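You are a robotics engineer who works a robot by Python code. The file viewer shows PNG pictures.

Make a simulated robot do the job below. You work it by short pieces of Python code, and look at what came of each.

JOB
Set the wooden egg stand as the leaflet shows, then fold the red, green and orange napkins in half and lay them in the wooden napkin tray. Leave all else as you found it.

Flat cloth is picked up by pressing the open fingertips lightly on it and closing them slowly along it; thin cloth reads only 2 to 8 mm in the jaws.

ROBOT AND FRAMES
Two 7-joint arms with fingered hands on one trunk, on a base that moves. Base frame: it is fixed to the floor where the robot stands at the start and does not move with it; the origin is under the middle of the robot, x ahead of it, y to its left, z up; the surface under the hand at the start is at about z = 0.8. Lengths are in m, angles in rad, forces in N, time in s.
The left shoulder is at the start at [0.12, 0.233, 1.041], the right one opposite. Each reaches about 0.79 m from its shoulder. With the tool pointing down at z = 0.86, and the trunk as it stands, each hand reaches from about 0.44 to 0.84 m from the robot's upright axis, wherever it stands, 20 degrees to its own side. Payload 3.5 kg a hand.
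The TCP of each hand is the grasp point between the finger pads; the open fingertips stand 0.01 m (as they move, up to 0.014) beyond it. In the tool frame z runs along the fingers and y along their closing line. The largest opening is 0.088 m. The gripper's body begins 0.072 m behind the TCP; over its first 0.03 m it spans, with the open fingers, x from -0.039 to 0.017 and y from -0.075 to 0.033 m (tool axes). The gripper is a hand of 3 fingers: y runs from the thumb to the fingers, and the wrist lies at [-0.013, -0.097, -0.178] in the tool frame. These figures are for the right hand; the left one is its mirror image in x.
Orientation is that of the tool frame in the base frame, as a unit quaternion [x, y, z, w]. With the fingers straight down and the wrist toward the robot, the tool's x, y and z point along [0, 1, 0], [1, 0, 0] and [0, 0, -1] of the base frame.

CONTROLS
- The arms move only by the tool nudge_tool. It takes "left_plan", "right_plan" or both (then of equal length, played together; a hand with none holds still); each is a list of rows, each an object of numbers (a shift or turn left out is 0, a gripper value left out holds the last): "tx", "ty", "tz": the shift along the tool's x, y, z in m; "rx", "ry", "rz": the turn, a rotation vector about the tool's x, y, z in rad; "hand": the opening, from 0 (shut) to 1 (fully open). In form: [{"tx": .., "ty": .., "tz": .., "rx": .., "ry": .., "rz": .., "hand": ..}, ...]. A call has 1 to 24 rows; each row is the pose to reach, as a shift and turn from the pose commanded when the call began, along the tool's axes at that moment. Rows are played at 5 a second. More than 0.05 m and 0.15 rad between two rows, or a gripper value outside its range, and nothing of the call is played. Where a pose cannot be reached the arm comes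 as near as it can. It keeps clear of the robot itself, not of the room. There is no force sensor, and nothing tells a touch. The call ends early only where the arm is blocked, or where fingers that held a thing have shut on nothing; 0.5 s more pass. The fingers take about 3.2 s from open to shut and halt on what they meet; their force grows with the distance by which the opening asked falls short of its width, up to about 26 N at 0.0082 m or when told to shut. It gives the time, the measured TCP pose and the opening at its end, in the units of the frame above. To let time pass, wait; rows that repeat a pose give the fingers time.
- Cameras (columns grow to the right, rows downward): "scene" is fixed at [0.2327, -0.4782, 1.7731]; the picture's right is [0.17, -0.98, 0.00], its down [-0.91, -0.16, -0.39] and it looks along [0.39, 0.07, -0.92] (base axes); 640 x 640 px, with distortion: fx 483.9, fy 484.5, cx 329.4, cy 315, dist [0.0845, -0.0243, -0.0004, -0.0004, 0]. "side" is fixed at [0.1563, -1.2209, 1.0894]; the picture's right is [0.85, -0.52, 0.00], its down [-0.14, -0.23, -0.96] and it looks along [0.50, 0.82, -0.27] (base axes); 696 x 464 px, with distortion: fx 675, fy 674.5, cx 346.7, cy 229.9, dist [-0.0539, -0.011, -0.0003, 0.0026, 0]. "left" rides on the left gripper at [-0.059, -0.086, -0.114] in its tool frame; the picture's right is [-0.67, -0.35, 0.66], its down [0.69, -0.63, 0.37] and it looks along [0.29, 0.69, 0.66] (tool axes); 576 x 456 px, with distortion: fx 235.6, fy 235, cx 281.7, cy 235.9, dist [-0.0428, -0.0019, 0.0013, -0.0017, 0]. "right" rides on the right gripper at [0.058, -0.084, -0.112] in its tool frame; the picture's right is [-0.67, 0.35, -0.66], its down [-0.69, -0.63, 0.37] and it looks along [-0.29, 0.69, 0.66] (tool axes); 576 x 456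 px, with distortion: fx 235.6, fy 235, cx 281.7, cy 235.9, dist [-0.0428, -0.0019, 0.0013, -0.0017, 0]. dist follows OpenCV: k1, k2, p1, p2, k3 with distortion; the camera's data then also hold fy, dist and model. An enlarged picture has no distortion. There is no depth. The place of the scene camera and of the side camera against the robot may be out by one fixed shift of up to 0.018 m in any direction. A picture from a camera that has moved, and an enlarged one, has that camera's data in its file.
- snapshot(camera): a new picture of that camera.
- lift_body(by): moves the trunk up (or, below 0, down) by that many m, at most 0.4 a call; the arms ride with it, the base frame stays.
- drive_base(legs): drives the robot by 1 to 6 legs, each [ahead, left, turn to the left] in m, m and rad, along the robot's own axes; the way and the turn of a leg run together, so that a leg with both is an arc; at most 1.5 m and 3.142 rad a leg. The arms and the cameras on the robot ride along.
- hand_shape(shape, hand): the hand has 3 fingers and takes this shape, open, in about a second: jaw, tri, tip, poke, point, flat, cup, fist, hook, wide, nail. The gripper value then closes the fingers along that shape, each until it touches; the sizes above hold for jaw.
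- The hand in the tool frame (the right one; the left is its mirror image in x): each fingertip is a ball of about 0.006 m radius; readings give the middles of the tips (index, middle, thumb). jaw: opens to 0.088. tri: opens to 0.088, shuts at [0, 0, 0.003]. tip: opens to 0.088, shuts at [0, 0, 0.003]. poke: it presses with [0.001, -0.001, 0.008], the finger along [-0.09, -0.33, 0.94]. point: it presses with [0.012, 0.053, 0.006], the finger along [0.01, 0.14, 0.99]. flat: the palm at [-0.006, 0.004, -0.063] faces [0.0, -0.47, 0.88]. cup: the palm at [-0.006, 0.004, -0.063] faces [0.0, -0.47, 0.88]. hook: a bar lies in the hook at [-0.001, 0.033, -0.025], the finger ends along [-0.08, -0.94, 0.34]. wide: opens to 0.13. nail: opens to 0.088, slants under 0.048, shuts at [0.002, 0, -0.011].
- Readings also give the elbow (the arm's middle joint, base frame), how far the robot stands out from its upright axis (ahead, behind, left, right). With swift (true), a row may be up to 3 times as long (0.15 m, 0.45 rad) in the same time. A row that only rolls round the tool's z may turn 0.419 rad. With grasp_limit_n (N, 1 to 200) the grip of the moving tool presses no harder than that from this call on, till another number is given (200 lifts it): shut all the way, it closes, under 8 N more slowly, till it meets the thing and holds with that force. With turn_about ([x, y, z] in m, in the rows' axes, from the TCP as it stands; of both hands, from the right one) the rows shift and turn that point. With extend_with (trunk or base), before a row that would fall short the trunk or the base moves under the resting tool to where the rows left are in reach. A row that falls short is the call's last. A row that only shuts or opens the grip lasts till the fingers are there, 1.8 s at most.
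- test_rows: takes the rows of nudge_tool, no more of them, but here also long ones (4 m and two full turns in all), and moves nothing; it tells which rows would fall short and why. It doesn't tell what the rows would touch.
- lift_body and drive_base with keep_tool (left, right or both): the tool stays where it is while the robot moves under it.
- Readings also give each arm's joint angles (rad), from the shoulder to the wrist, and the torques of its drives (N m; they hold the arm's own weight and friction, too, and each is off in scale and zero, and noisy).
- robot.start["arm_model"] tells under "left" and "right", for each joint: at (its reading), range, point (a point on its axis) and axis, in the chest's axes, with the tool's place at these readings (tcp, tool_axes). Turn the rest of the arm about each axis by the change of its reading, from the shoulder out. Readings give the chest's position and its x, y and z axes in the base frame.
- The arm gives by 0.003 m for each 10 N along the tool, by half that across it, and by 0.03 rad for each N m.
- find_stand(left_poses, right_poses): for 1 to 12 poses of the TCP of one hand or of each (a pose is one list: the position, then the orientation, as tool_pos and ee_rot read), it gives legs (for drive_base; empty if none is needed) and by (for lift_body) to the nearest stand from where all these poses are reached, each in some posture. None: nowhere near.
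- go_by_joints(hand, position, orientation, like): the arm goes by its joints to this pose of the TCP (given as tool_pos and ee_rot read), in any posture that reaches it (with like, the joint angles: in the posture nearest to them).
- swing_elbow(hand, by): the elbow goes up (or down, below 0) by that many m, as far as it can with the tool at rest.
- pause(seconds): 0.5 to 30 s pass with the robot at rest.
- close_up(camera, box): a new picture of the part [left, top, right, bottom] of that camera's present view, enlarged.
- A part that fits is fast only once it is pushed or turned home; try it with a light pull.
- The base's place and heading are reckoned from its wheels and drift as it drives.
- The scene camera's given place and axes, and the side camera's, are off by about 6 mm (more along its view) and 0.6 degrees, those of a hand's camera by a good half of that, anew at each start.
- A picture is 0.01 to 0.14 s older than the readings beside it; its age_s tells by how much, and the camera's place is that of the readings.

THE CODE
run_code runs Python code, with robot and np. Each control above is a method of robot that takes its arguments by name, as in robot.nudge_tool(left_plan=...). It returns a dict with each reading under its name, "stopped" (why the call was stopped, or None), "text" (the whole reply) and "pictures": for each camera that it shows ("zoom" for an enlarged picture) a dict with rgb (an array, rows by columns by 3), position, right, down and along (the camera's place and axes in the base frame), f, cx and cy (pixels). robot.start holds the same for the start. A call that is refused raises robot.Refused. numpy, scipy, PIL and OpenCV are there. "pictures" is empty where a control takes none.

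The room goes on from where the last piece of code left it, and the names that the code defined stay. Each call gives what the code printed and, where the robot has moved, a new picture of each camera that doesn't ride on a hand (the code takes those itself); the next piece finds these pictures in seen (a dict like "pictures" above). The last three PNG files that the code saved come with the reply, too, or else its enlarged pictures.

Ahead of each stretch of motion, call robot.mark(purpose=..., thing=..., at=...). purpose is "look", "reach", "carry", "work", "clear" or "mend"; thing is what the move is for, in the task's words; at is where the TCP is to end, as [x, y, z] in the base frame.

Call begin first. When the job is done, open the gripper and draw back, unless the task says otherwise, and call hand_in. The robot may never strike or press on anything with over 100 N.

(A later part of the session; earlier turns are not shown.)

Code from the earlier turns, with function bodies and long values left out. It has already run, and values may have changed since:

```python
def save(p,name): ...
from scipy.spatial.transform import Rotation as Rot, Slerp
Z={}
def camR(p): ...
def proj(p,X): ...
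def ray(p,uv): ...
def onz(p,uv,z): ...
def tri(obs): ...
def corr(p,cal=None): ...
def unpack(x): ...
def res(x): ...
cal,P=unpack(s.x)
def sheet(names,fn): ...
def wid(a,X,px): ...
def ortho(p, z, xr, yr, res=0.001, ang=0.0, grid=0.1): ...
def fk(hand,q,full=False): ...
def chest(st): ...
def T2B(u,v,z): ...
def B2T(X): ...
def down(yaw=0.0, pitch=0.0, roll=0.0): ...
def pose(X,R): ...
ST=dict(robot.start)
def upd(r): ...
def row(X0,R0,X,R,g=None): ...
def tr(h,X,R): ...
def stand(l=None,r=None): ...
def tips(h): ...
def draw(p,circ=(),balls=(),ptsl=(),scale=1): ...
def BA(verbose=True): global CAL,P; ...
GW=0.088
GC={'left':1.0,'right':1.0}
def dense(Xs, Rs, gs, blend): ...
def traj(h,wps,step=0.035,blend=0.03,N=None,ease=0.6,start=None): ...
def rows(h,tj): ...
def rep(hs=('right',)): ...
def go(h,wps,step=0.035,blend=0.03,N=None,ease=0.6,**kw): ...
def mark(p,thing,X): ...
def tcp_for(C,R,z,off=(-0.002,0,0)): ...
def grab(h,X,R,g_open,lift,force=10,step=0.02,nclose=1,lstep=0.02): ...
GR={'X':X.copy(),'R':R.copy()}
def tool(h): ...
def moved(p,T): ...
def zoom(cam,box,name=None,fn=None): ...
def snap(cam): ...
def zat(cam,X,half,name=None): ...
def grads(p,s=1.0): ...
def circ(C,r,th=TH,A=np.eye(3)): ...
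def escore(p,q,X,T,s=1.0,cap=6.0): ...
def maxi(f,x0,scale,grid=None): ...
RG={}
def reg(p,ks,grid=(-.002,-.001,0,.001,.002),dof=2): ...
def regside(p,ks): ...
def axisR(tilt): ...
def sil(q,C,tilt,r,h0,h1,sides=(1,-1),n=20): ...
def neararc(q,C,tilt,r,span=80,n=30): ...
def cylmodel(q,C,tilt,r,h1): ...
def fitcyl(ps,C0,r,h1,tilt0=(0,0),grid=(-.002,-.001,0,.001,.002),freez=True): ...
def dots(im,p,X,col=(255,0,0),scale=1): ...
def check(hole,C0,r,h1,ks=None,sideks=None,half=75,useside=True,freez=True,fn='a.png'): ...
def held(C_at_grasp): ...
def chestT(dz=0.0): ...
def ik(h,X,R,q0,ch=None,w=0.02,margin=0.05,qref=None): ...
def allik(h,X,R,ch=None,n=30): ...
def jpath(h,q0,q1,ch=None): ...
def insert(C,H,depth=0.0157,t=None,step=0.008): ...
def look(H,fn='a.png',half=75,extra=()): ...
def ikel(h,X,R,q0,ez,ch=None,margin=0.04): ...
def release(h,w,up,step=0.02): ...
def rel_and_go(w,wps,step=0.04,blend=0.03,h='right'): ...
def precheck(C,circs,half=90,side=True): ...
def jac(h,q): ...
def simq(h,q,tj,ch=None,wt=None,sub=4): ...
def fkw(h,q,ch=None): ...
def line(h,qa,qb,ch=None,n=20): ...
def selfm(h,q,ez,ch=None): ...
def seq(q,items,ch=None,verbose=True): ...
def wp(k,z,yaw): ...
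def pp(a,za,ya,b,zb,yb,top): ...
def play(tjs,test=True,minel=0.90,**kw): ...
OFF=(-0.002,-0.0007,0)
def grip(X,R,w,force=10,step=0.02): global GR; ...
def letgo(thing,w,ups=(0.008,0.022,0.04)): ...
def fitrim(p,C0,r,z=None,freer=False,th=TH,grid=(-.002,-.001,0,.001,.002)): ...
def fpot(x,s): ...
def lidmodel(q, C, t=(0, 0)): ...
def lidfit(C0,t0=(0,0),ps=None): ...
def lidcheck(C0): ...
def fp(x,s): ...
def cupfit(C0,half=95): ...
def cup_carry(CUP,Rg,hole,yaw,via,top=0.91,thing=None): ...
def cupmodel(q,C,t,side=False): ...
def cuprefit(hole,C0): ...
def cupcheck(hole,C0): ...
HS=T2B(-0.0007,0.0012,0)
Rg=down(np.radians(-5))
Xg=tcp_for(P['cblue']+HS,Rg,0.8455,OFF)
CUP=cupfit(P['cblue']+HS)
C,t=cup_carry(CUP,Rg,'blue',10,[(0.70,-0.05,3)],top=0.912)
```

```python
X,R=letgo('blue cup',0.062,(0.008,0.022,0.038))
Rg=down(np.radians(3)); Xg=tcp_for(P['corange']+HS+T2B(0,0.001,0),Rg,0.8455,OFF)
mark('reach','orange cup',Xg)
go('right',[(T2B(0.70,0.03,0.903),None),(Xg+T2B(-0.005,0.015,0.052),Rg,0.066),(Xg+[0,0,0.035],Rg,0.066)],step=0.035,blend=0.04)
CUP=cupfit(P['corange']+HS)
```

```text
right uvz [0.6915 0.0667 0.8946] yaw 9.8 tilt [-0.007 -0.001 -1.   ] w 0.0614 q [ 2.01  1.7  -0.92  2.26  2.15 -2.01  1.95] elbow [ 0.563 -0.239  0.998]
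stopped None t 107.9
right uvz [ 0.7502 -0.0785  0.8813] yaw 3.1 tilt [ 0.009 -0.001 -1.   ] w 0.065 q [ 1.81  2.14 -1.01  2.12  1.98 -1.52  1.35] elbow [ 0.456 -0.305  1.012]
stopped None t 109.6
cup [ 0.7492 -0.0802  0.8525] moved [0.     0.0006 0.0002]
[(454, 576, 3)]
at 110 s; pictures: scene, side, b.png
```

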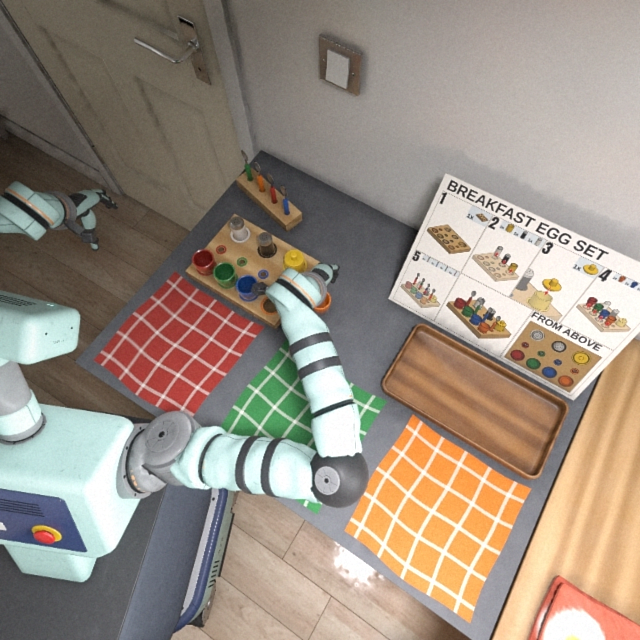

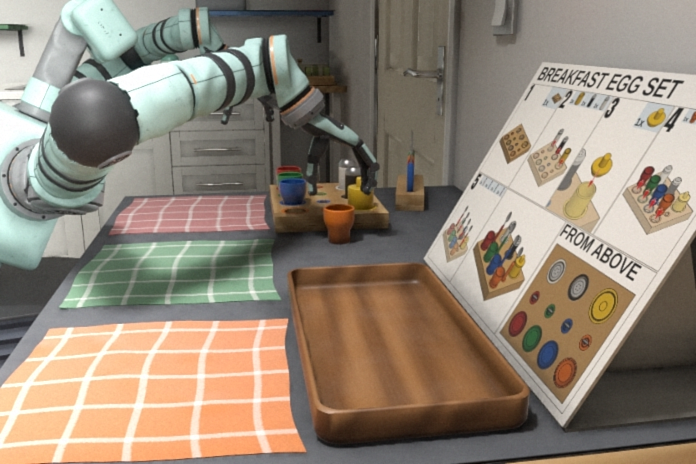

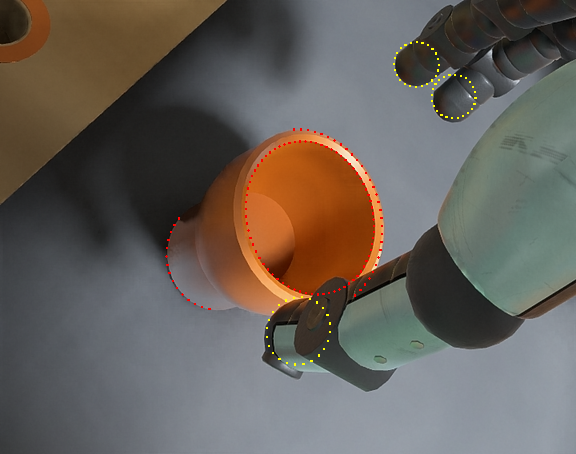

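```python
C,t=cup_carry(CUP,Rg,'orange',8,[],top=0.90)
```

```text
right uvz [ 0.7493 -0.0779  0.845 ] yaw 3.1 tilt [-0.006  0.001 -1.   ] w 0.039 q [ 1.81  2.15 -1.12  2.17  1.88 -1.4   1.35] elbow [ 0.453 -0.307  1.009]
stopped None t 112.5
[[0.0051, 0.0252, 0.0026], [-0.0079, 0.0247, 0.0027], [0.0001, -0.0257, 0.002]]
right uvz [0.6919 0.0092 0.8785] yaw 7.8 tilt [ 0.006 -0.006 -1.   ] w 0.0376 q [ 1.82  1.96 -0.83  2.33  2.07 -1.78  1.74] elbow [ 0.503 -0.284  1.003]
stopped None t 114.1
cam shifts [-0.0002  0.0009  0.    ] [-0.0004  0.0001  0.0001]
[891, 891, 890, 890, 880, 880, 746, 680, 627]
foot-hole uvz [ 0.0017 -0.0015  0.0062] tilt deg [-1.   1.2]
[(454, 576, 3), (460, 696, 3)]
at 114 s; pictures: scene, side, a.png
```

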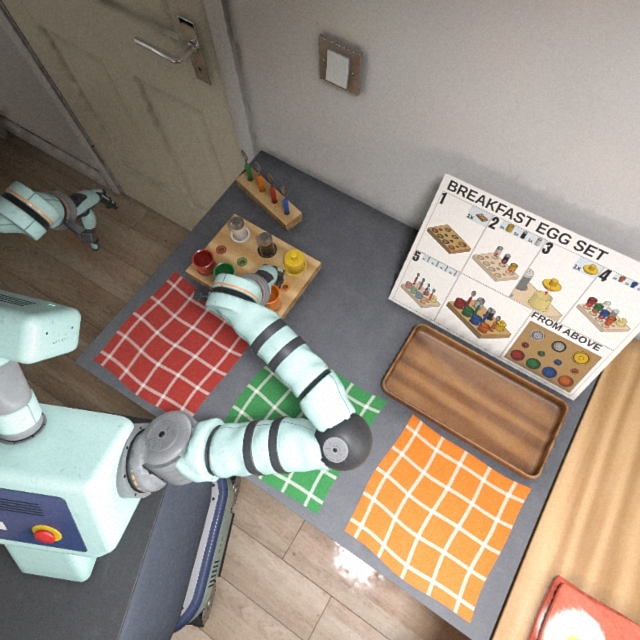

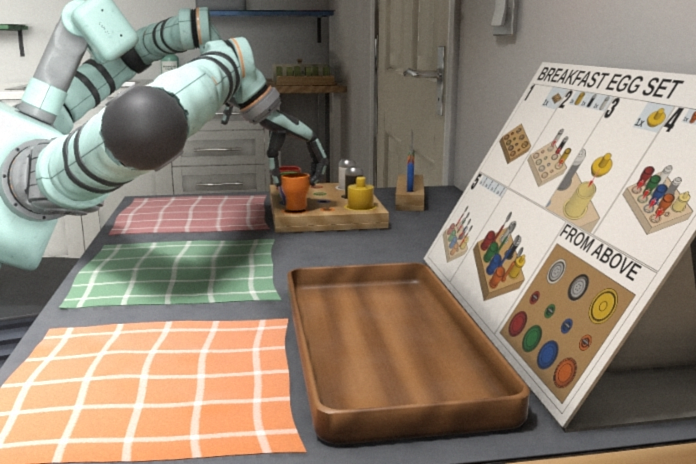

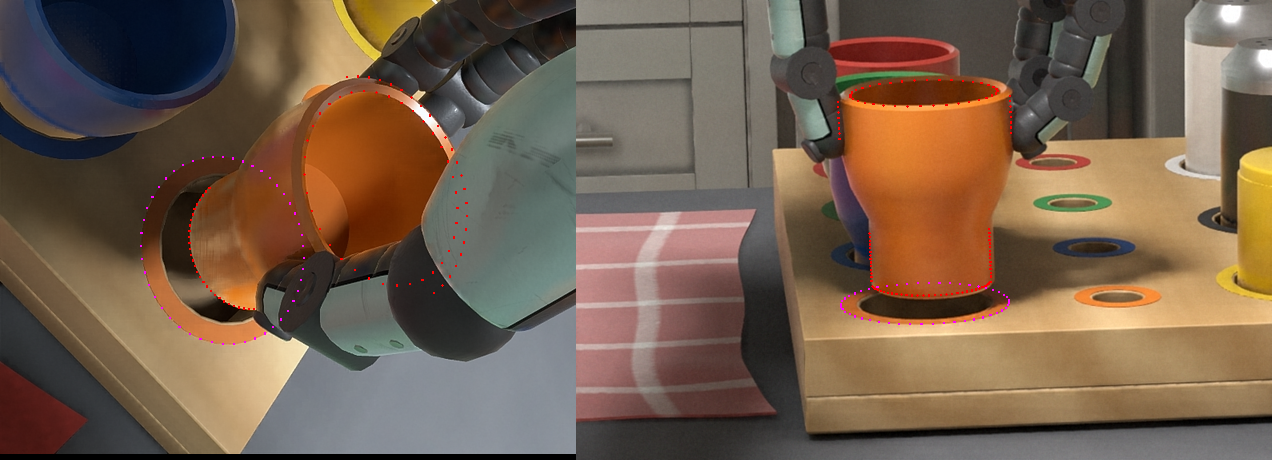

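```python
insert(C+T2B(0.0002,0,0),RG['orange'][0],depth=0.0163,t=t)
look(RG['orange'][0],extra=[(RG['orange'][0]+[0,0,0.0515-0.016],0.0195)])
b=zat('side',P['nblue']-[0,0,0.015],58,'D_sp3'); c=zat('scene',P['hred']+[0,0,0.04],54,'S_sp3')
sheet([b['rgb'],c['rgb']],'b.png')
```

```text
right uvz [0.6899 0.0099 0.8569] yaw 7.9 tilt [-0.014  0.02  -1.   ] w 0.0376 q [ 1.77  1.99 -0.86  2.37  2.   -1.65  1.71] elbow [ 0.496 -0.289  1.004]
stopped None t 115.6
[(454, 576, 3), (460, 696, 3)]
[(460, 696, 3), (640, 640, 3)]
at 116 s; pictures: scene, side, a.png, b.png
```

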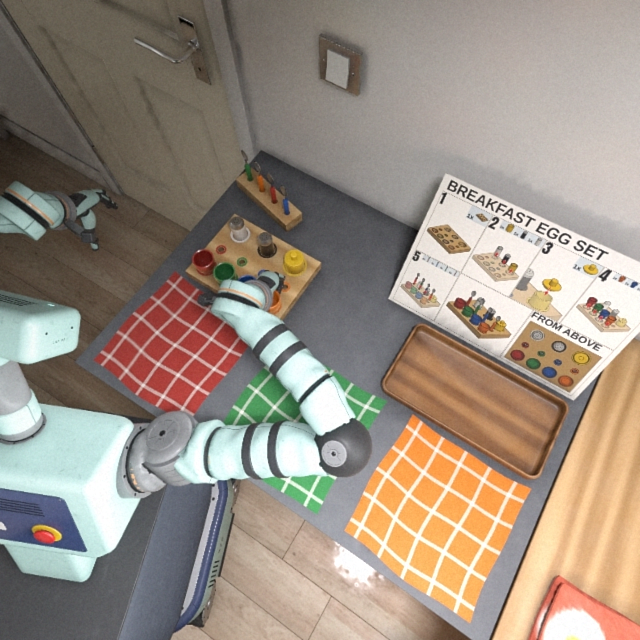

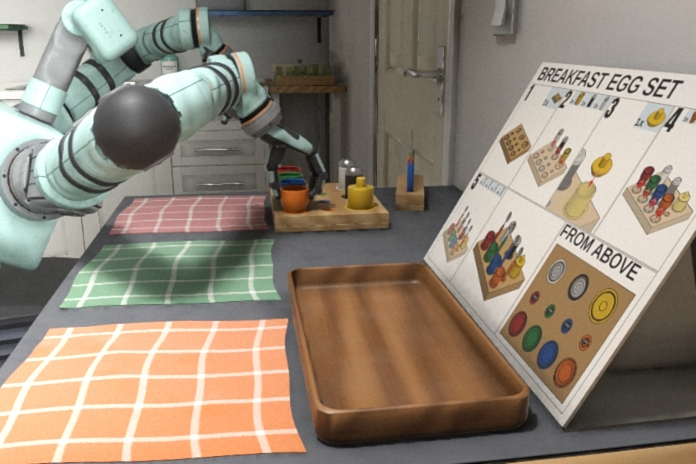

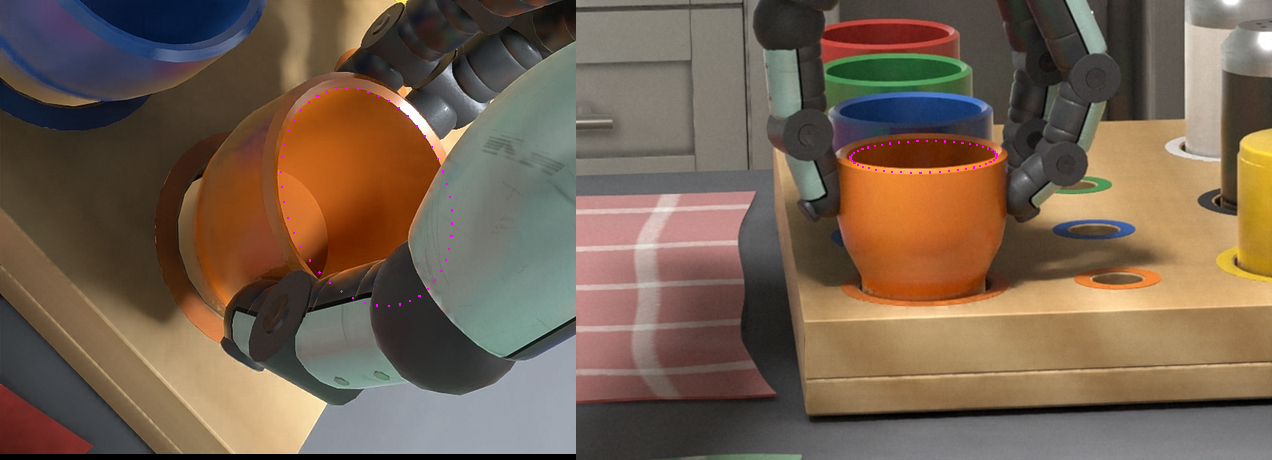

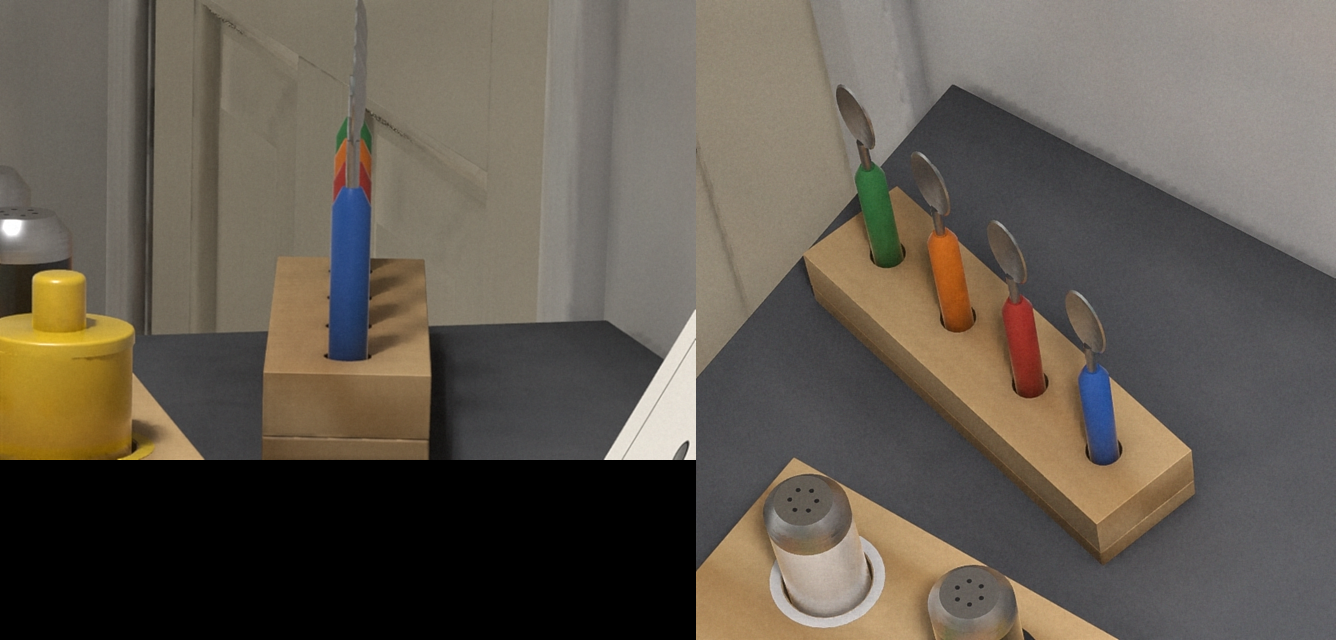

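```python
X,R=letgo('orange cup',0.062,(0.008,0.022,0.04))
SOFF=(0.003,0,0.002)
def spoon_reach(col,yaw,via,z=0.893):
    R=down(np.radians(yaw),np.radians(3)); Xg=tcp_for(P['h'+col]+HS,R,0.877,SOFF)
    mark('reach',col+' spoon',Xg)
    go('right',via+[(np.r_[Xg[:2],0.958],R,0.032),(np.r_[Xg[:2],z],R,0.032)],step=0.04,blend=0.018)
    return R
def spoonfit(col):
    H=P['h'+col]+HS; H=np.r_[H[:2],0.831]
    a=zat('right',H+[0,0,0.025],75); b=zat('side',H+[0,0,0.04],58); qa,qb=corr(a),corr(b); Z['pa'],Z['pb']=a,b
    def model(x):
        C=np.r_[x[:2],0.831]; p1=sil(qa,C,x[2:4],0.006,0.003,0.045,n=25); p2=neararc(qa,np.r_[x[4:6],0.831],(0,0),0.007,90,20)
        return np.vstack([p1[0],p2[0]]),np.vstack([p1[1],p2[1]])
    f=lambda x,s: escore(a,qa,*model(np.r_[x[:2],0,0,x[:2]]),s)
    x=maxi(f,H[:2],0.0003,(-.002,-.001,0,.001,.002))
    C=np.r_[x,0.831]; print('spoon',B2T(C).round(4),'moved',B2T(C-H).round(4))
    bR=[(t,0.006) for t in tips('right')]
    sheet([dots(draw(a,[],bR,scale=2),a,model(np.r_[x,0,0,x])[0],scale=2),dots(draw(b,[],bR),b,sil(qb,C-HS,(0,0),0.006,0.003,0.045)[0])],'a.png')
    return C
Rg=spoon_reach('red',5,[(T2B(0.73,0.04,0.945),down(np.radians(6)),0.045)])
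SP=spoonfit('red'); print(ST['right_fingertips'])
```

```text
right uvz [0.69   0.01   0.8966] yaw 7.8 tilt [-0.014  0.02  -1.   ] w 0.0633 q [ 1.83  1.95 -0.78  2.29  2.16 -1.83  1.73] elbow [ 0.504 -0.284  1.004]
stopped None t 117.9
right uvz [0.9143 0.1517 0.8921] yaw 4.9 tilt [ 0.05   0.005 -0.999] w 0.0331 q [ 1.97  1.09 -0.9   1.27  1.6  -1.88  1.45] elbow [ 0.649 -0.084  0.953]
stopped None t 120.8
spoon [0.9128 0.1551 0.831 ] moved [-0.0011  0.001   0.    ]
[(908, 1152, 3), (460, 696, 3)]
[[0.0049, 0.0224, 0.0027], [-0.0093, 0.0224, 0.0028], [0.0, -0.0231, 0.0024]]
at 121 s; pictures: scene, side, a.png
```

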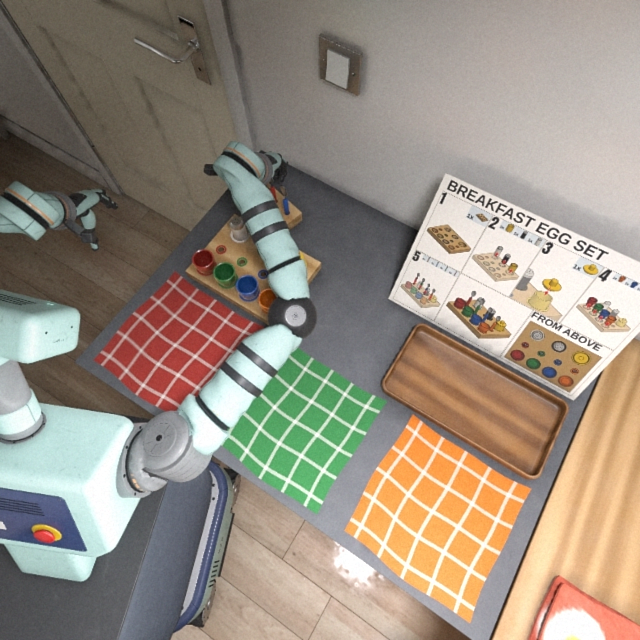

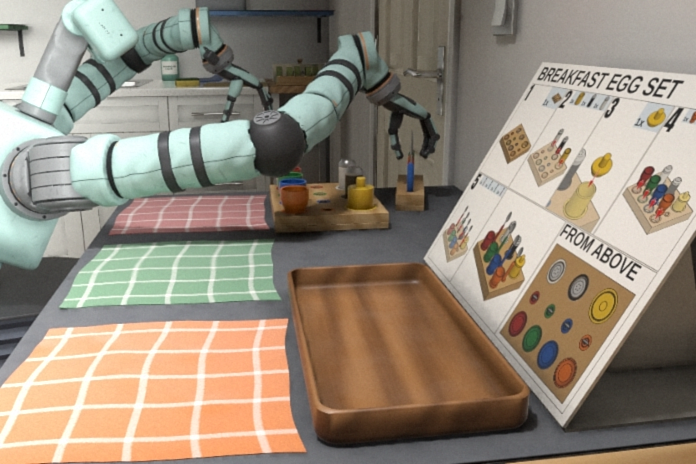

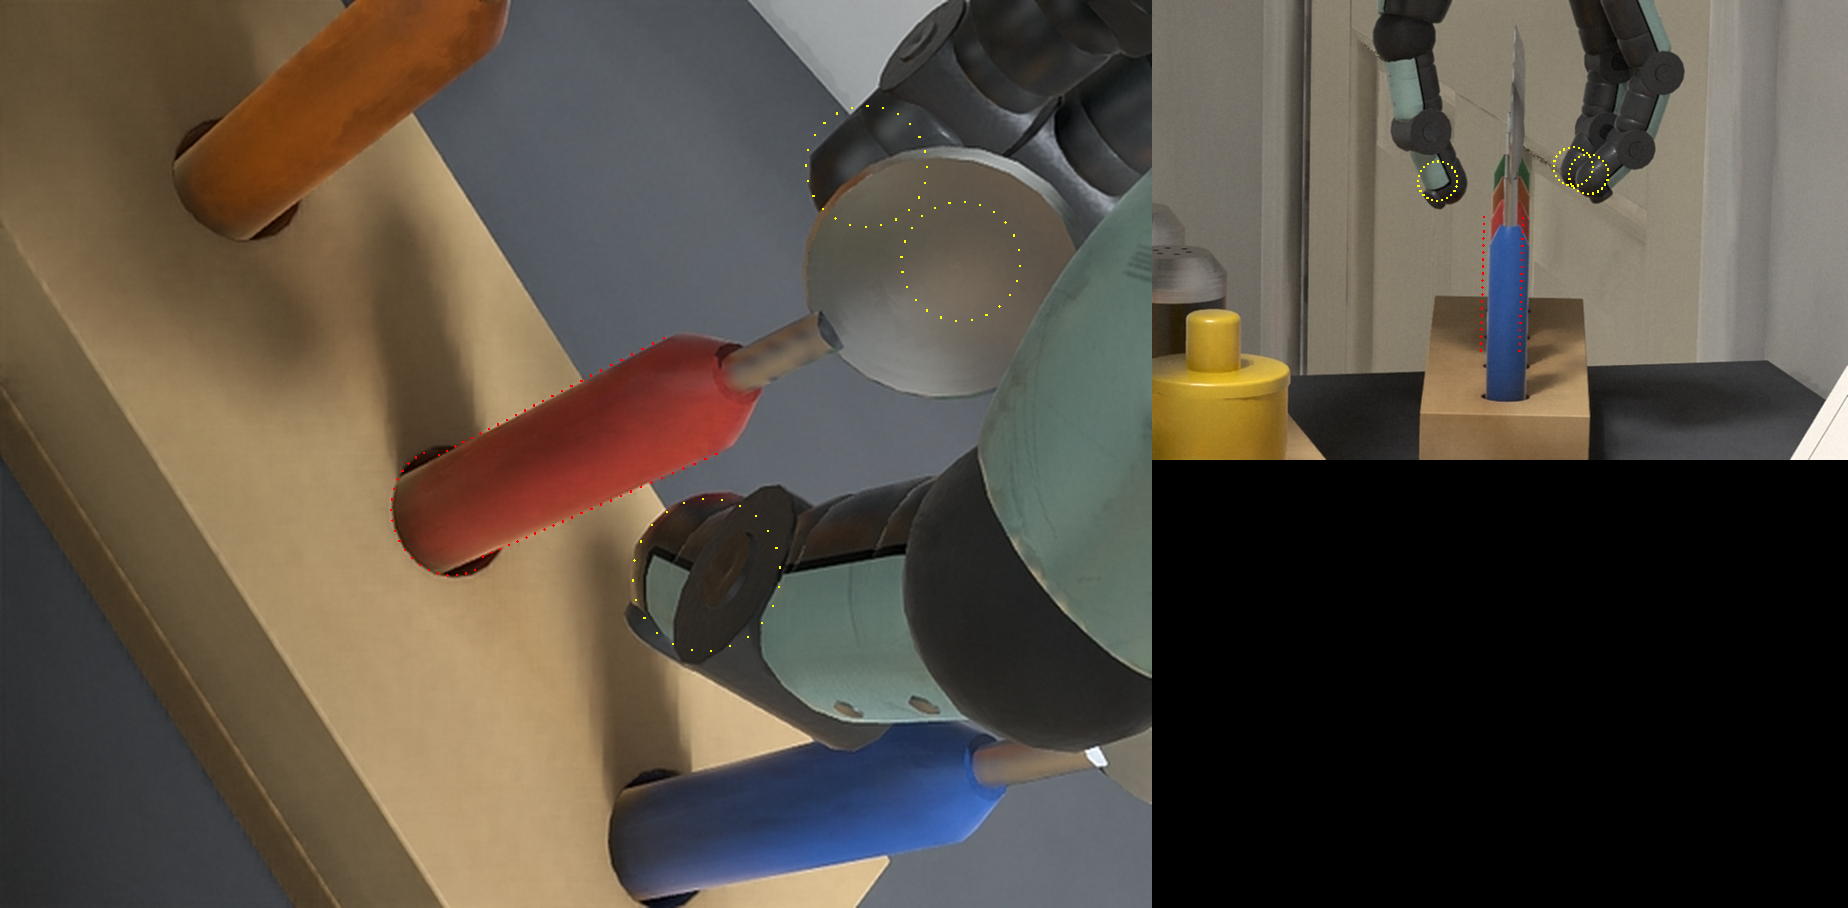

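```python
def spoon_grip(SP,Rg):
    Xg=tcp_for(SP,Rg,0.877,SOFF)
    grip(Xg,Rg,0.024,force=8,step=0.012)
    a=zat('right',SP+[0,0,0.03],75); b=zat('side',SP+[0,0,0.05],58); bR=[(t,0.006) for t in tips('right')]
    sheet([dots(draw(a,[],bR,scale=2),a,sil(corr(a),SP,(0,0),0.006,0.003,0.045)[0],scale=2),draw(b,[],bR)],'a.png')
spoon_grip(SP,Rg)
```

```text
right uvz [0.9131 0.1521 0.8772] yaw 5.0 tilt [ 0.054  0.    -0.999] w 0.0063 q [ 1.94  1.09 -0.9   1.31  1.58 -1.86  1.46] elbow [ 0.649 -0.089  0.946]
stopped None t 123.4
[[0.0059, 0.0072, 0.0039], [-0.0097, 0.0033, 0.0007], [-0.0017, -0.0107, 0.0019]]
[(908, 1152, 3), (460, 696, 3)]
at 123 s; pictures: scene, side, a.png
```

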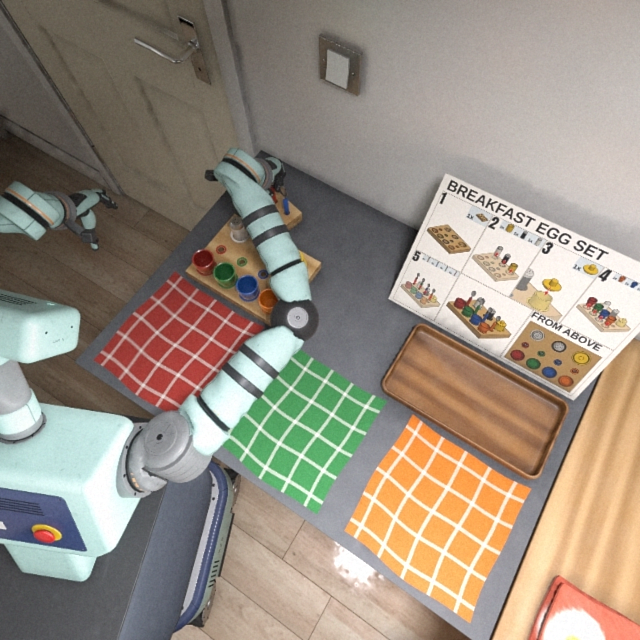

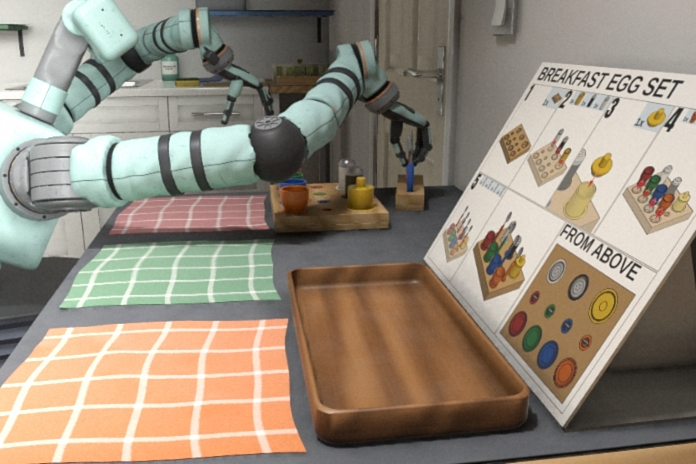

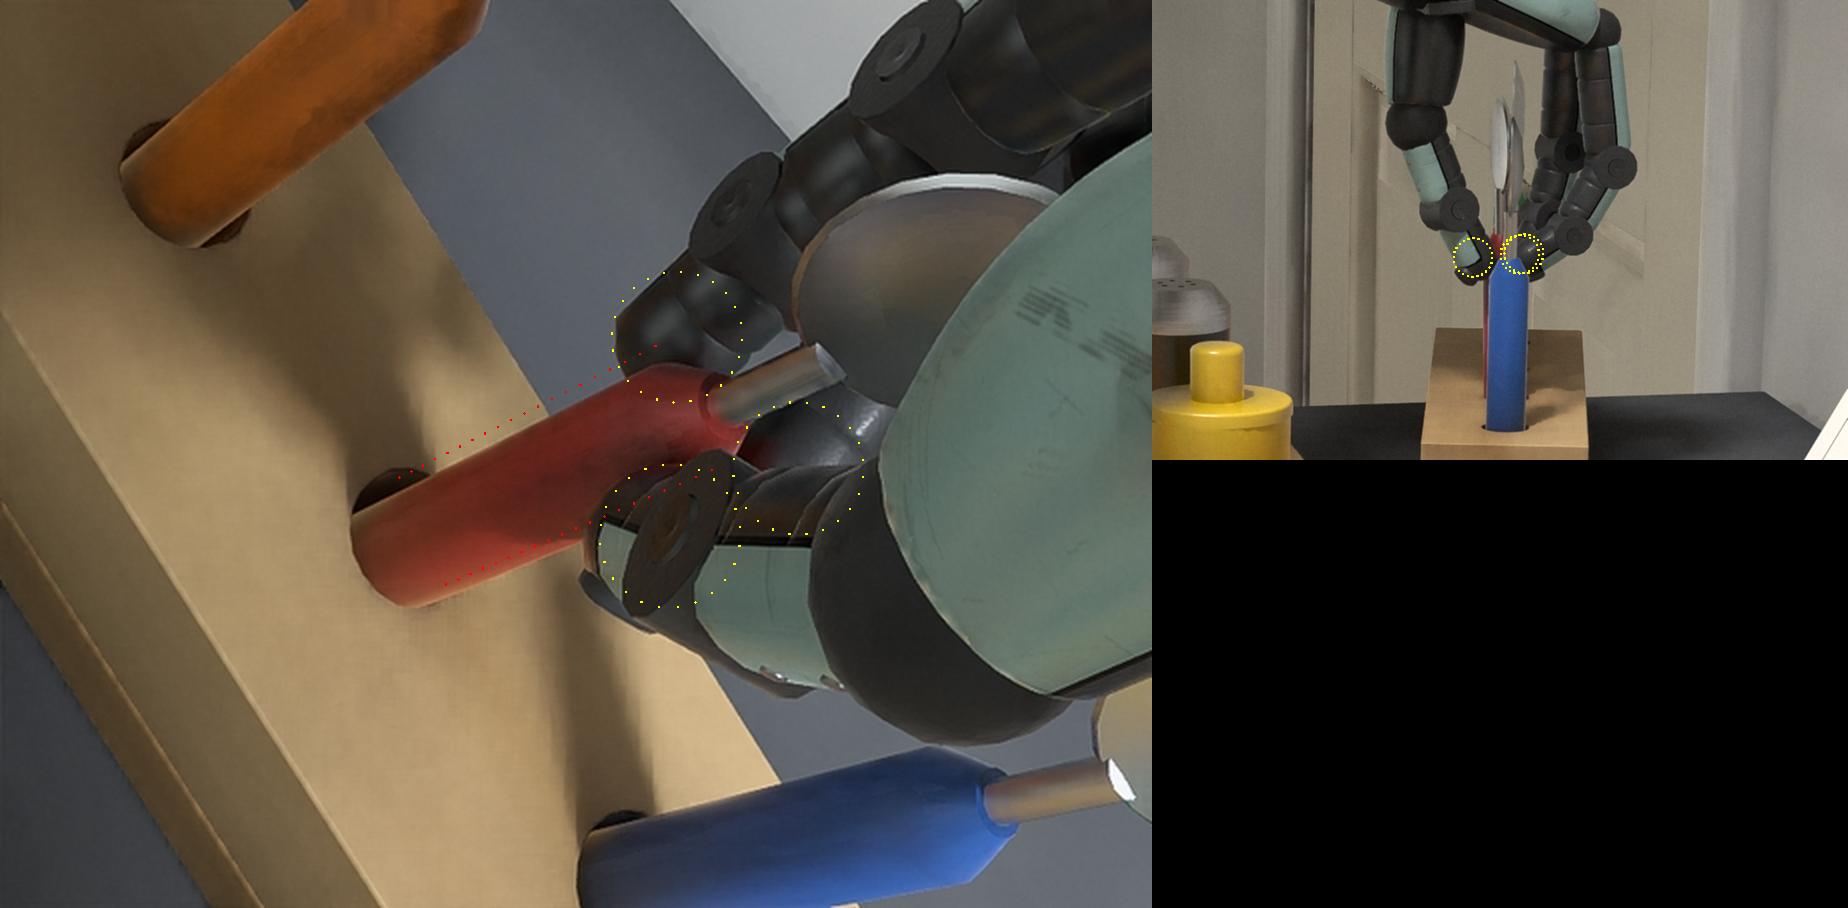

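```python
def spoonmodel(q,C,t,side,hmax=0.05):
    parts=[sil(q,C,t,0.0059,0.003,hmax,n=25),neararc(q,C+axisR(t)[:,2]*0.0005,t,0.0057,75,14)]
    return np.vstack([p[0] for p in parts]),np.vstack([p[1] for p in parts])
def spoonrefit(col,C0,t0=(0,0),spread=0.003):
    a,b=Z['ca'],Z['cb']; qa,qb=corr(a),corr(b); H=RG['s'+col][0]
    f=lambda x,s: escore(a,qa,*spoonmodel(qa,x[:3],x[3:],False,0.042),s)+escore(b,qb,*spoonmodel(qb,x[:3],x[3:],True),s)
    sol=[]
    for du in (-spread,0,spread):
        for dv in (-spread,0,spread):
            x=maxi(f,np.r_[C0+T2B(du,dv,0),t0],[.0005]*3+[.02]*2,(-.001,0,.001)); sol.append((f(x,1.0),x))
    sol.sort(key=lambda s:-s[0]); print([round(s[0]) for s in sol]); x=sol[0][1]; C,t=x[:3],x[3:]
    print('foot-hole uvz',B2T(C-H).round(4),'tilt deg',np.degrees(B2T(np.r_[t,0])[:2]).round(1))
    cs=[RG['s'+col],(H,0.007,(0,255,255))]
    sheet([dots(draw(a,cs,scale=2),a,spoonmodel(qa,C,t,False,0.042)[0],scale=2),dots(draw(b,cs,scale=2),b,spoonmodel(qb,C,t,True)[0],scale=2)[:,300:1100]],'a.png')
    return C,t
def spooncheck(col,C0,t0=(0,0),sideks=None):
    H=RG['s'+col][0]
    a=zat('right',H+[0,0,0.025],60); b=zat('side',H+[0,0,0.03],58)
    a,da=reg(a,['s'+col],grid=(-.001,0,.001)); b,db=regside(b,sideks or ['sorange','s'+col]); Z['ca'],Z['cb']=a,b; print('cam shifts',B2T(da).round(4),B2T(db).round(4))
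    return spoonrefit(col,C0,t0)
def spoon_carry(col,SP,dyaw=13.5,hover=0.008,shift=(0.0012,0.0008)):
    X,R=GR['X'],GR['R']; Rp=Rot.from_euler('z',np.radians(dyaw)).as_matrix()@R
    foot=np.r_[SP[:2],0.811]; rel=R.T@(foot-X)
    Xp=RG['s'+col][0]+HS+[0,0,hover]-Rp@rel
    mark('carry',col+' spoon',Xp-[0,0,hover+0.016])
    X1=X+T2B(*shift,0)
    go('right',[(X1+[0,0,0.008],R),(np.r_[X1[:2],0.96],R),(np.r_[Xp[:2],0.96],Rp),(Xp,Rp)],step=0.03,blend=[0.004,0.022,0.012])
    print(ST['right_fingertips'])
    return spooncheck(col,held(foot)-HS)
C,t=spoon_carry('red',SP)
```

```text
right uvz [0.7427 0.1778 0.9021] yaw 18.7 tilt [ 0.055  0.011 -0.998] w 0.0055 q [ 2.01  1.28 -0.92  1.97  1.93 -2.06  1.85] elbow [ 0.632 -0.137  0.976]
stopped None t 126.6
[[0.0048, 0.0069, 0.0031], [-0.0097, 0.0033, 0.0007], [0.0012, -0.0119, 0.0023]]
cam shifts [-0.0007  0.0008  0.    ] [-0.0001  0.     -0.    ]
[605, 605, 605, 605, 605, 588, 479, 426, 344]
foot-hole uvz [-0.0007 -0.0008  0.0066] tilt deg [-1.  -0.7]
[(908, 1152, 3), (920, 800, 3)]
at 127 s; pictures: scene, side, a.png
```

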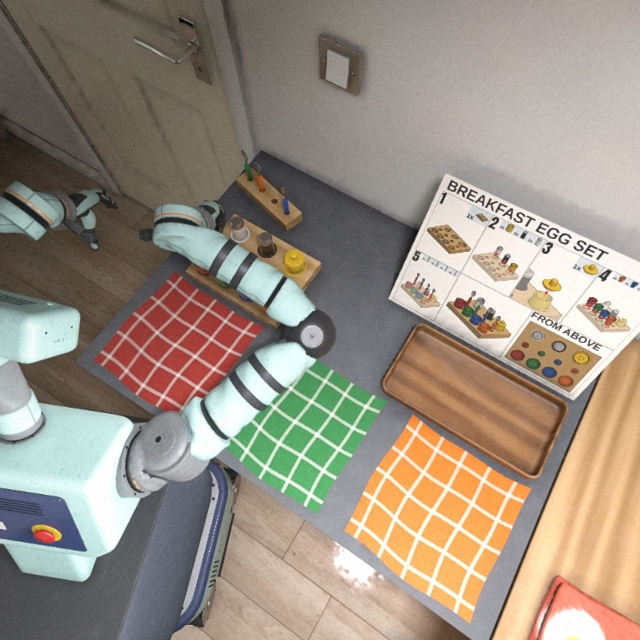

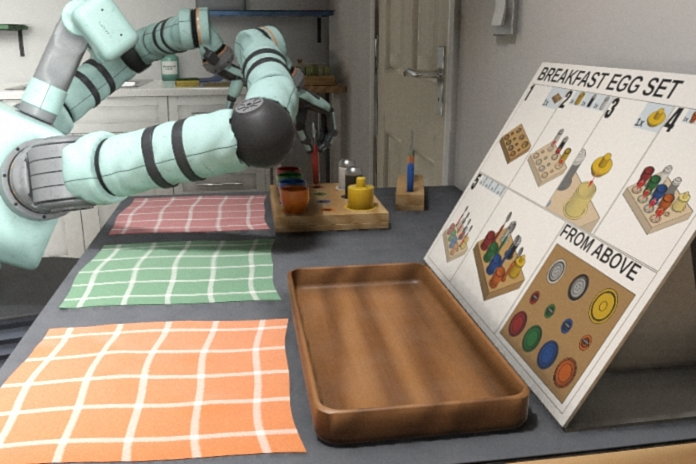

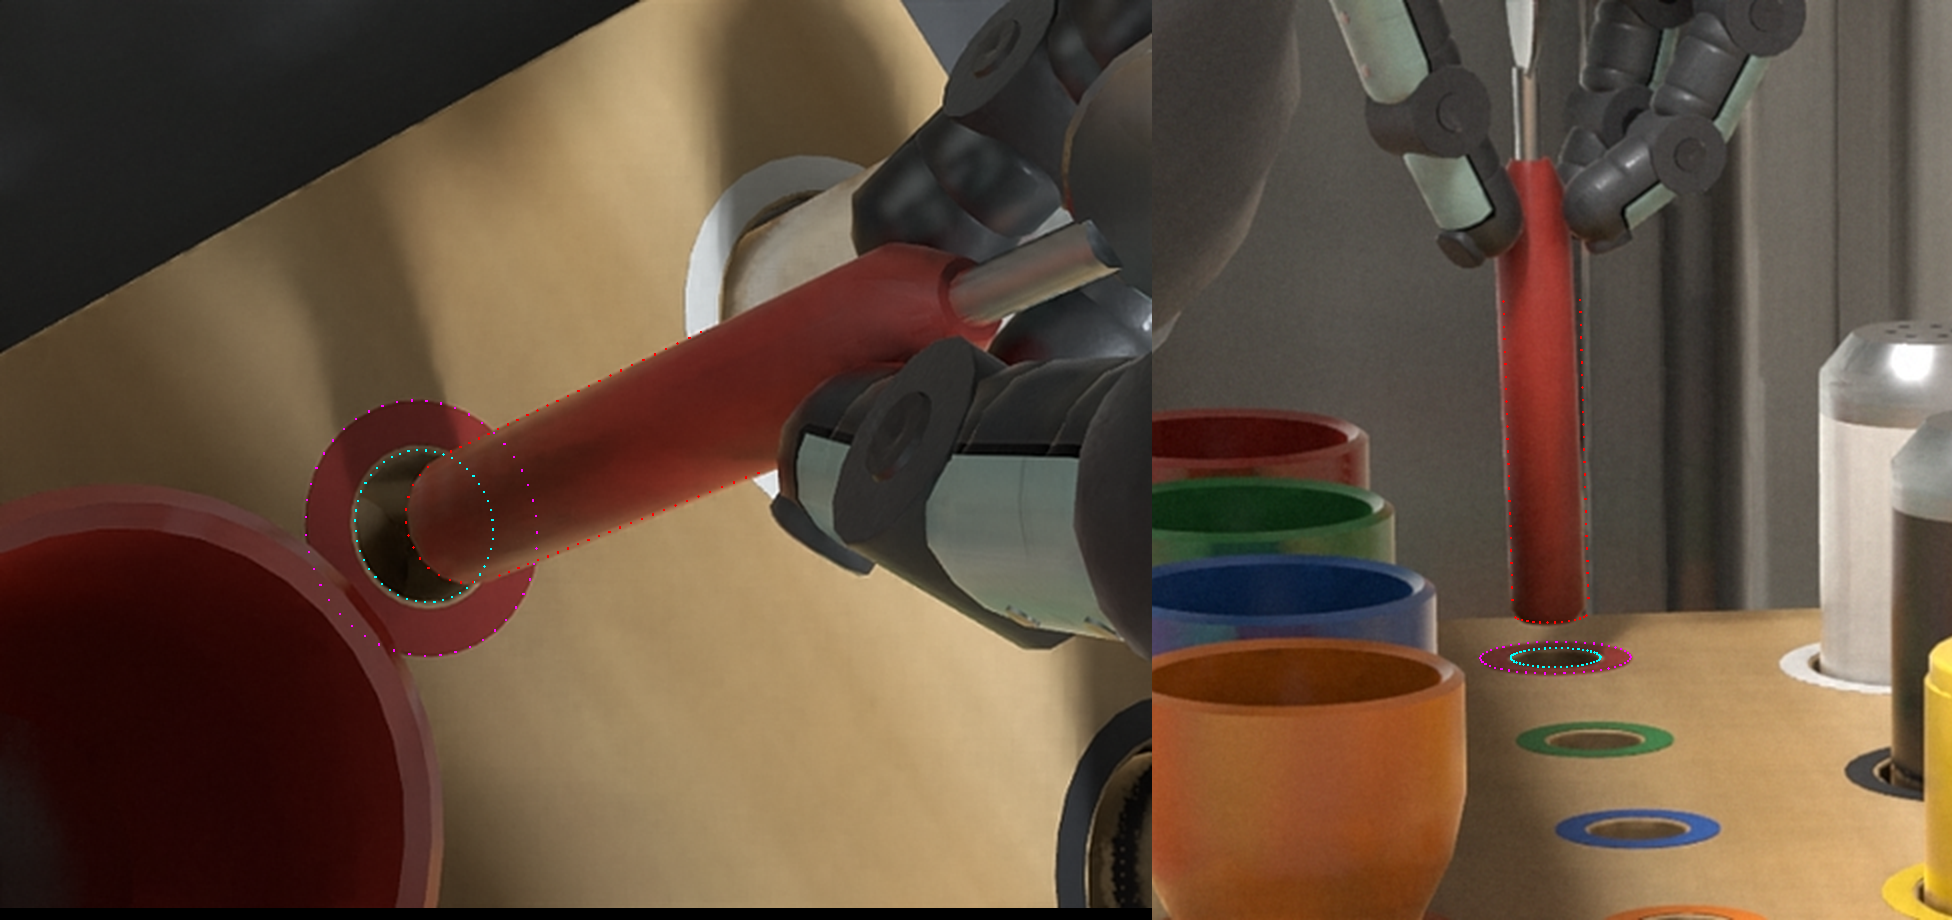

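```python
def spoon_insert(col,C,t,depth=0.016):
    H=RG['s'+col][0]
    insert(C,H,depth=depth,t=t,step=0.007); print(ST['right_fingertips'])
    a=zat('right',H+[0,0,0.025],70); b=zat('side',H+[0,0,0.04],58); Z['la'],Z['lb']=a,b
    ex=[(H+[0,0,0.074-0.016],0.0035)]
    sheet([draw(a,ex),draw(b,ex)],'a.png')
spoon_insert('red',C+T2B(-0.0003,0,0),t)
```

```text
right uvz [0.746  0.1799 0.8794] yaw 18.7 tilt [ 0.04   0.002 -0.999] w 0.0055 q [ 1.96  1.28 -0.92  1.98  1.89 -2.02  1.84] elbow [ 0.634 -0.137  0.965]
stopped None t 128.0
[[0.0048, 0.0069, 0.0031], [-0.0097, 0.0033, 0.0007], [0.0012, -0.0119, 0.0023]]
[(454, 576, 3), (460, 696, 3)]
at 128 s; pictures: scene, side, a.png
```

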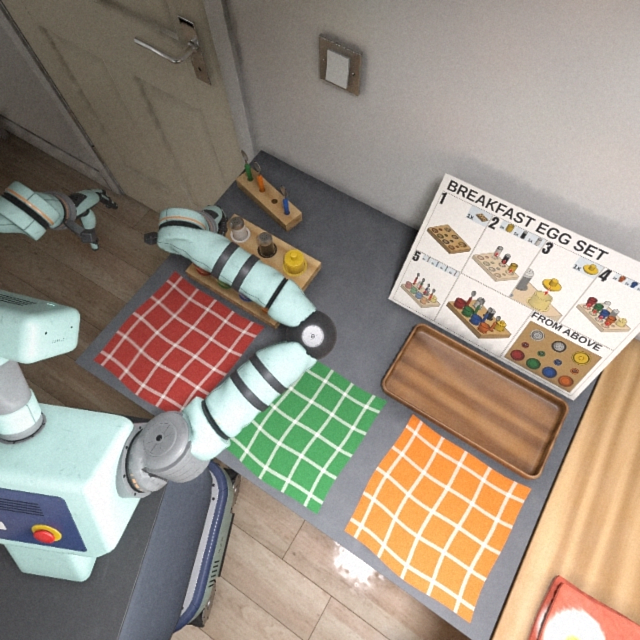

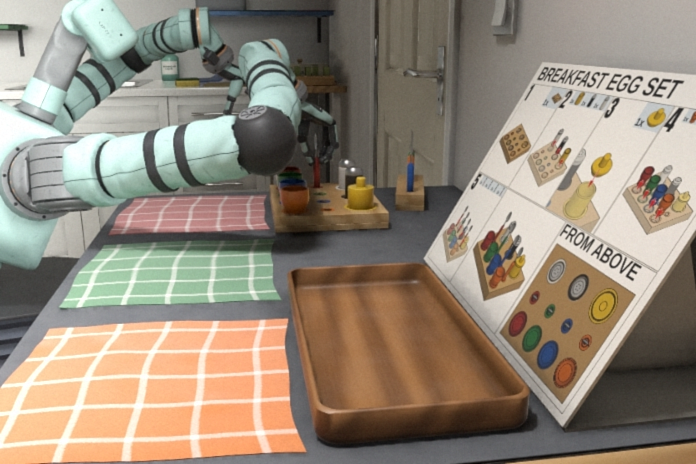

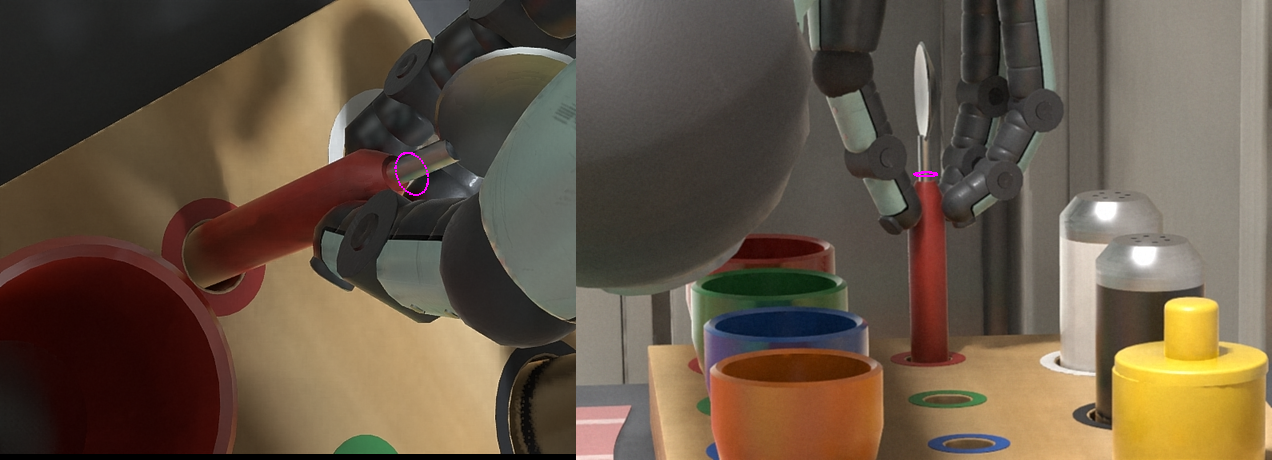

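```python
def spoon_letgo(col):
    X,R=tool('right'); mark('clear',col+' spoon',X+[0,0,0.075]); GC['right']=0.04/GW
    play({'right':[(X,R,0.028/GW)]+[(X+[0,0,d],R,w/GW) for d,w in ((0.006,0.032),(0.018,0.036),(0.036,0.04),(0.056,0.04),(0.075,0.04))]})
spoon_letgo('red')
Rg=spoon_reach('green',10,[(T2B(0.80,0.20,0.965),down(np.radians(15),np.radians(3)),0.036)])
SP=spoonfit('green')
```

```text
right uvz [0.7457 0.1796 0.9542] yaw 18.7 tilt [ 0.037  0.003 -0.999] w 0.0401 q [ 2.16  1.25 -0.95  1.82  2.08 -2.15  1.83] elbow [ 0.629 -0.122  1.004]
stopped None t 130.8
right uvz [0.9351 0.2365 0.8924] yaw 10.0 tilt [ 0.049  0.007 -0.999] w 0.0331 q [ 2.08  0.79 -0.9   0.88  1.45 -1.75  1.23] elbow [0.648 0.008 0.961]
stopped None t 133.4
spoon [0.9339 0.2404 0.831 ] moved [-0.0006  0.001   0.    ]
[(908, 1152, 3), (460, 696, 3)]
at 133 s; pictures: scene, side, a.png
```

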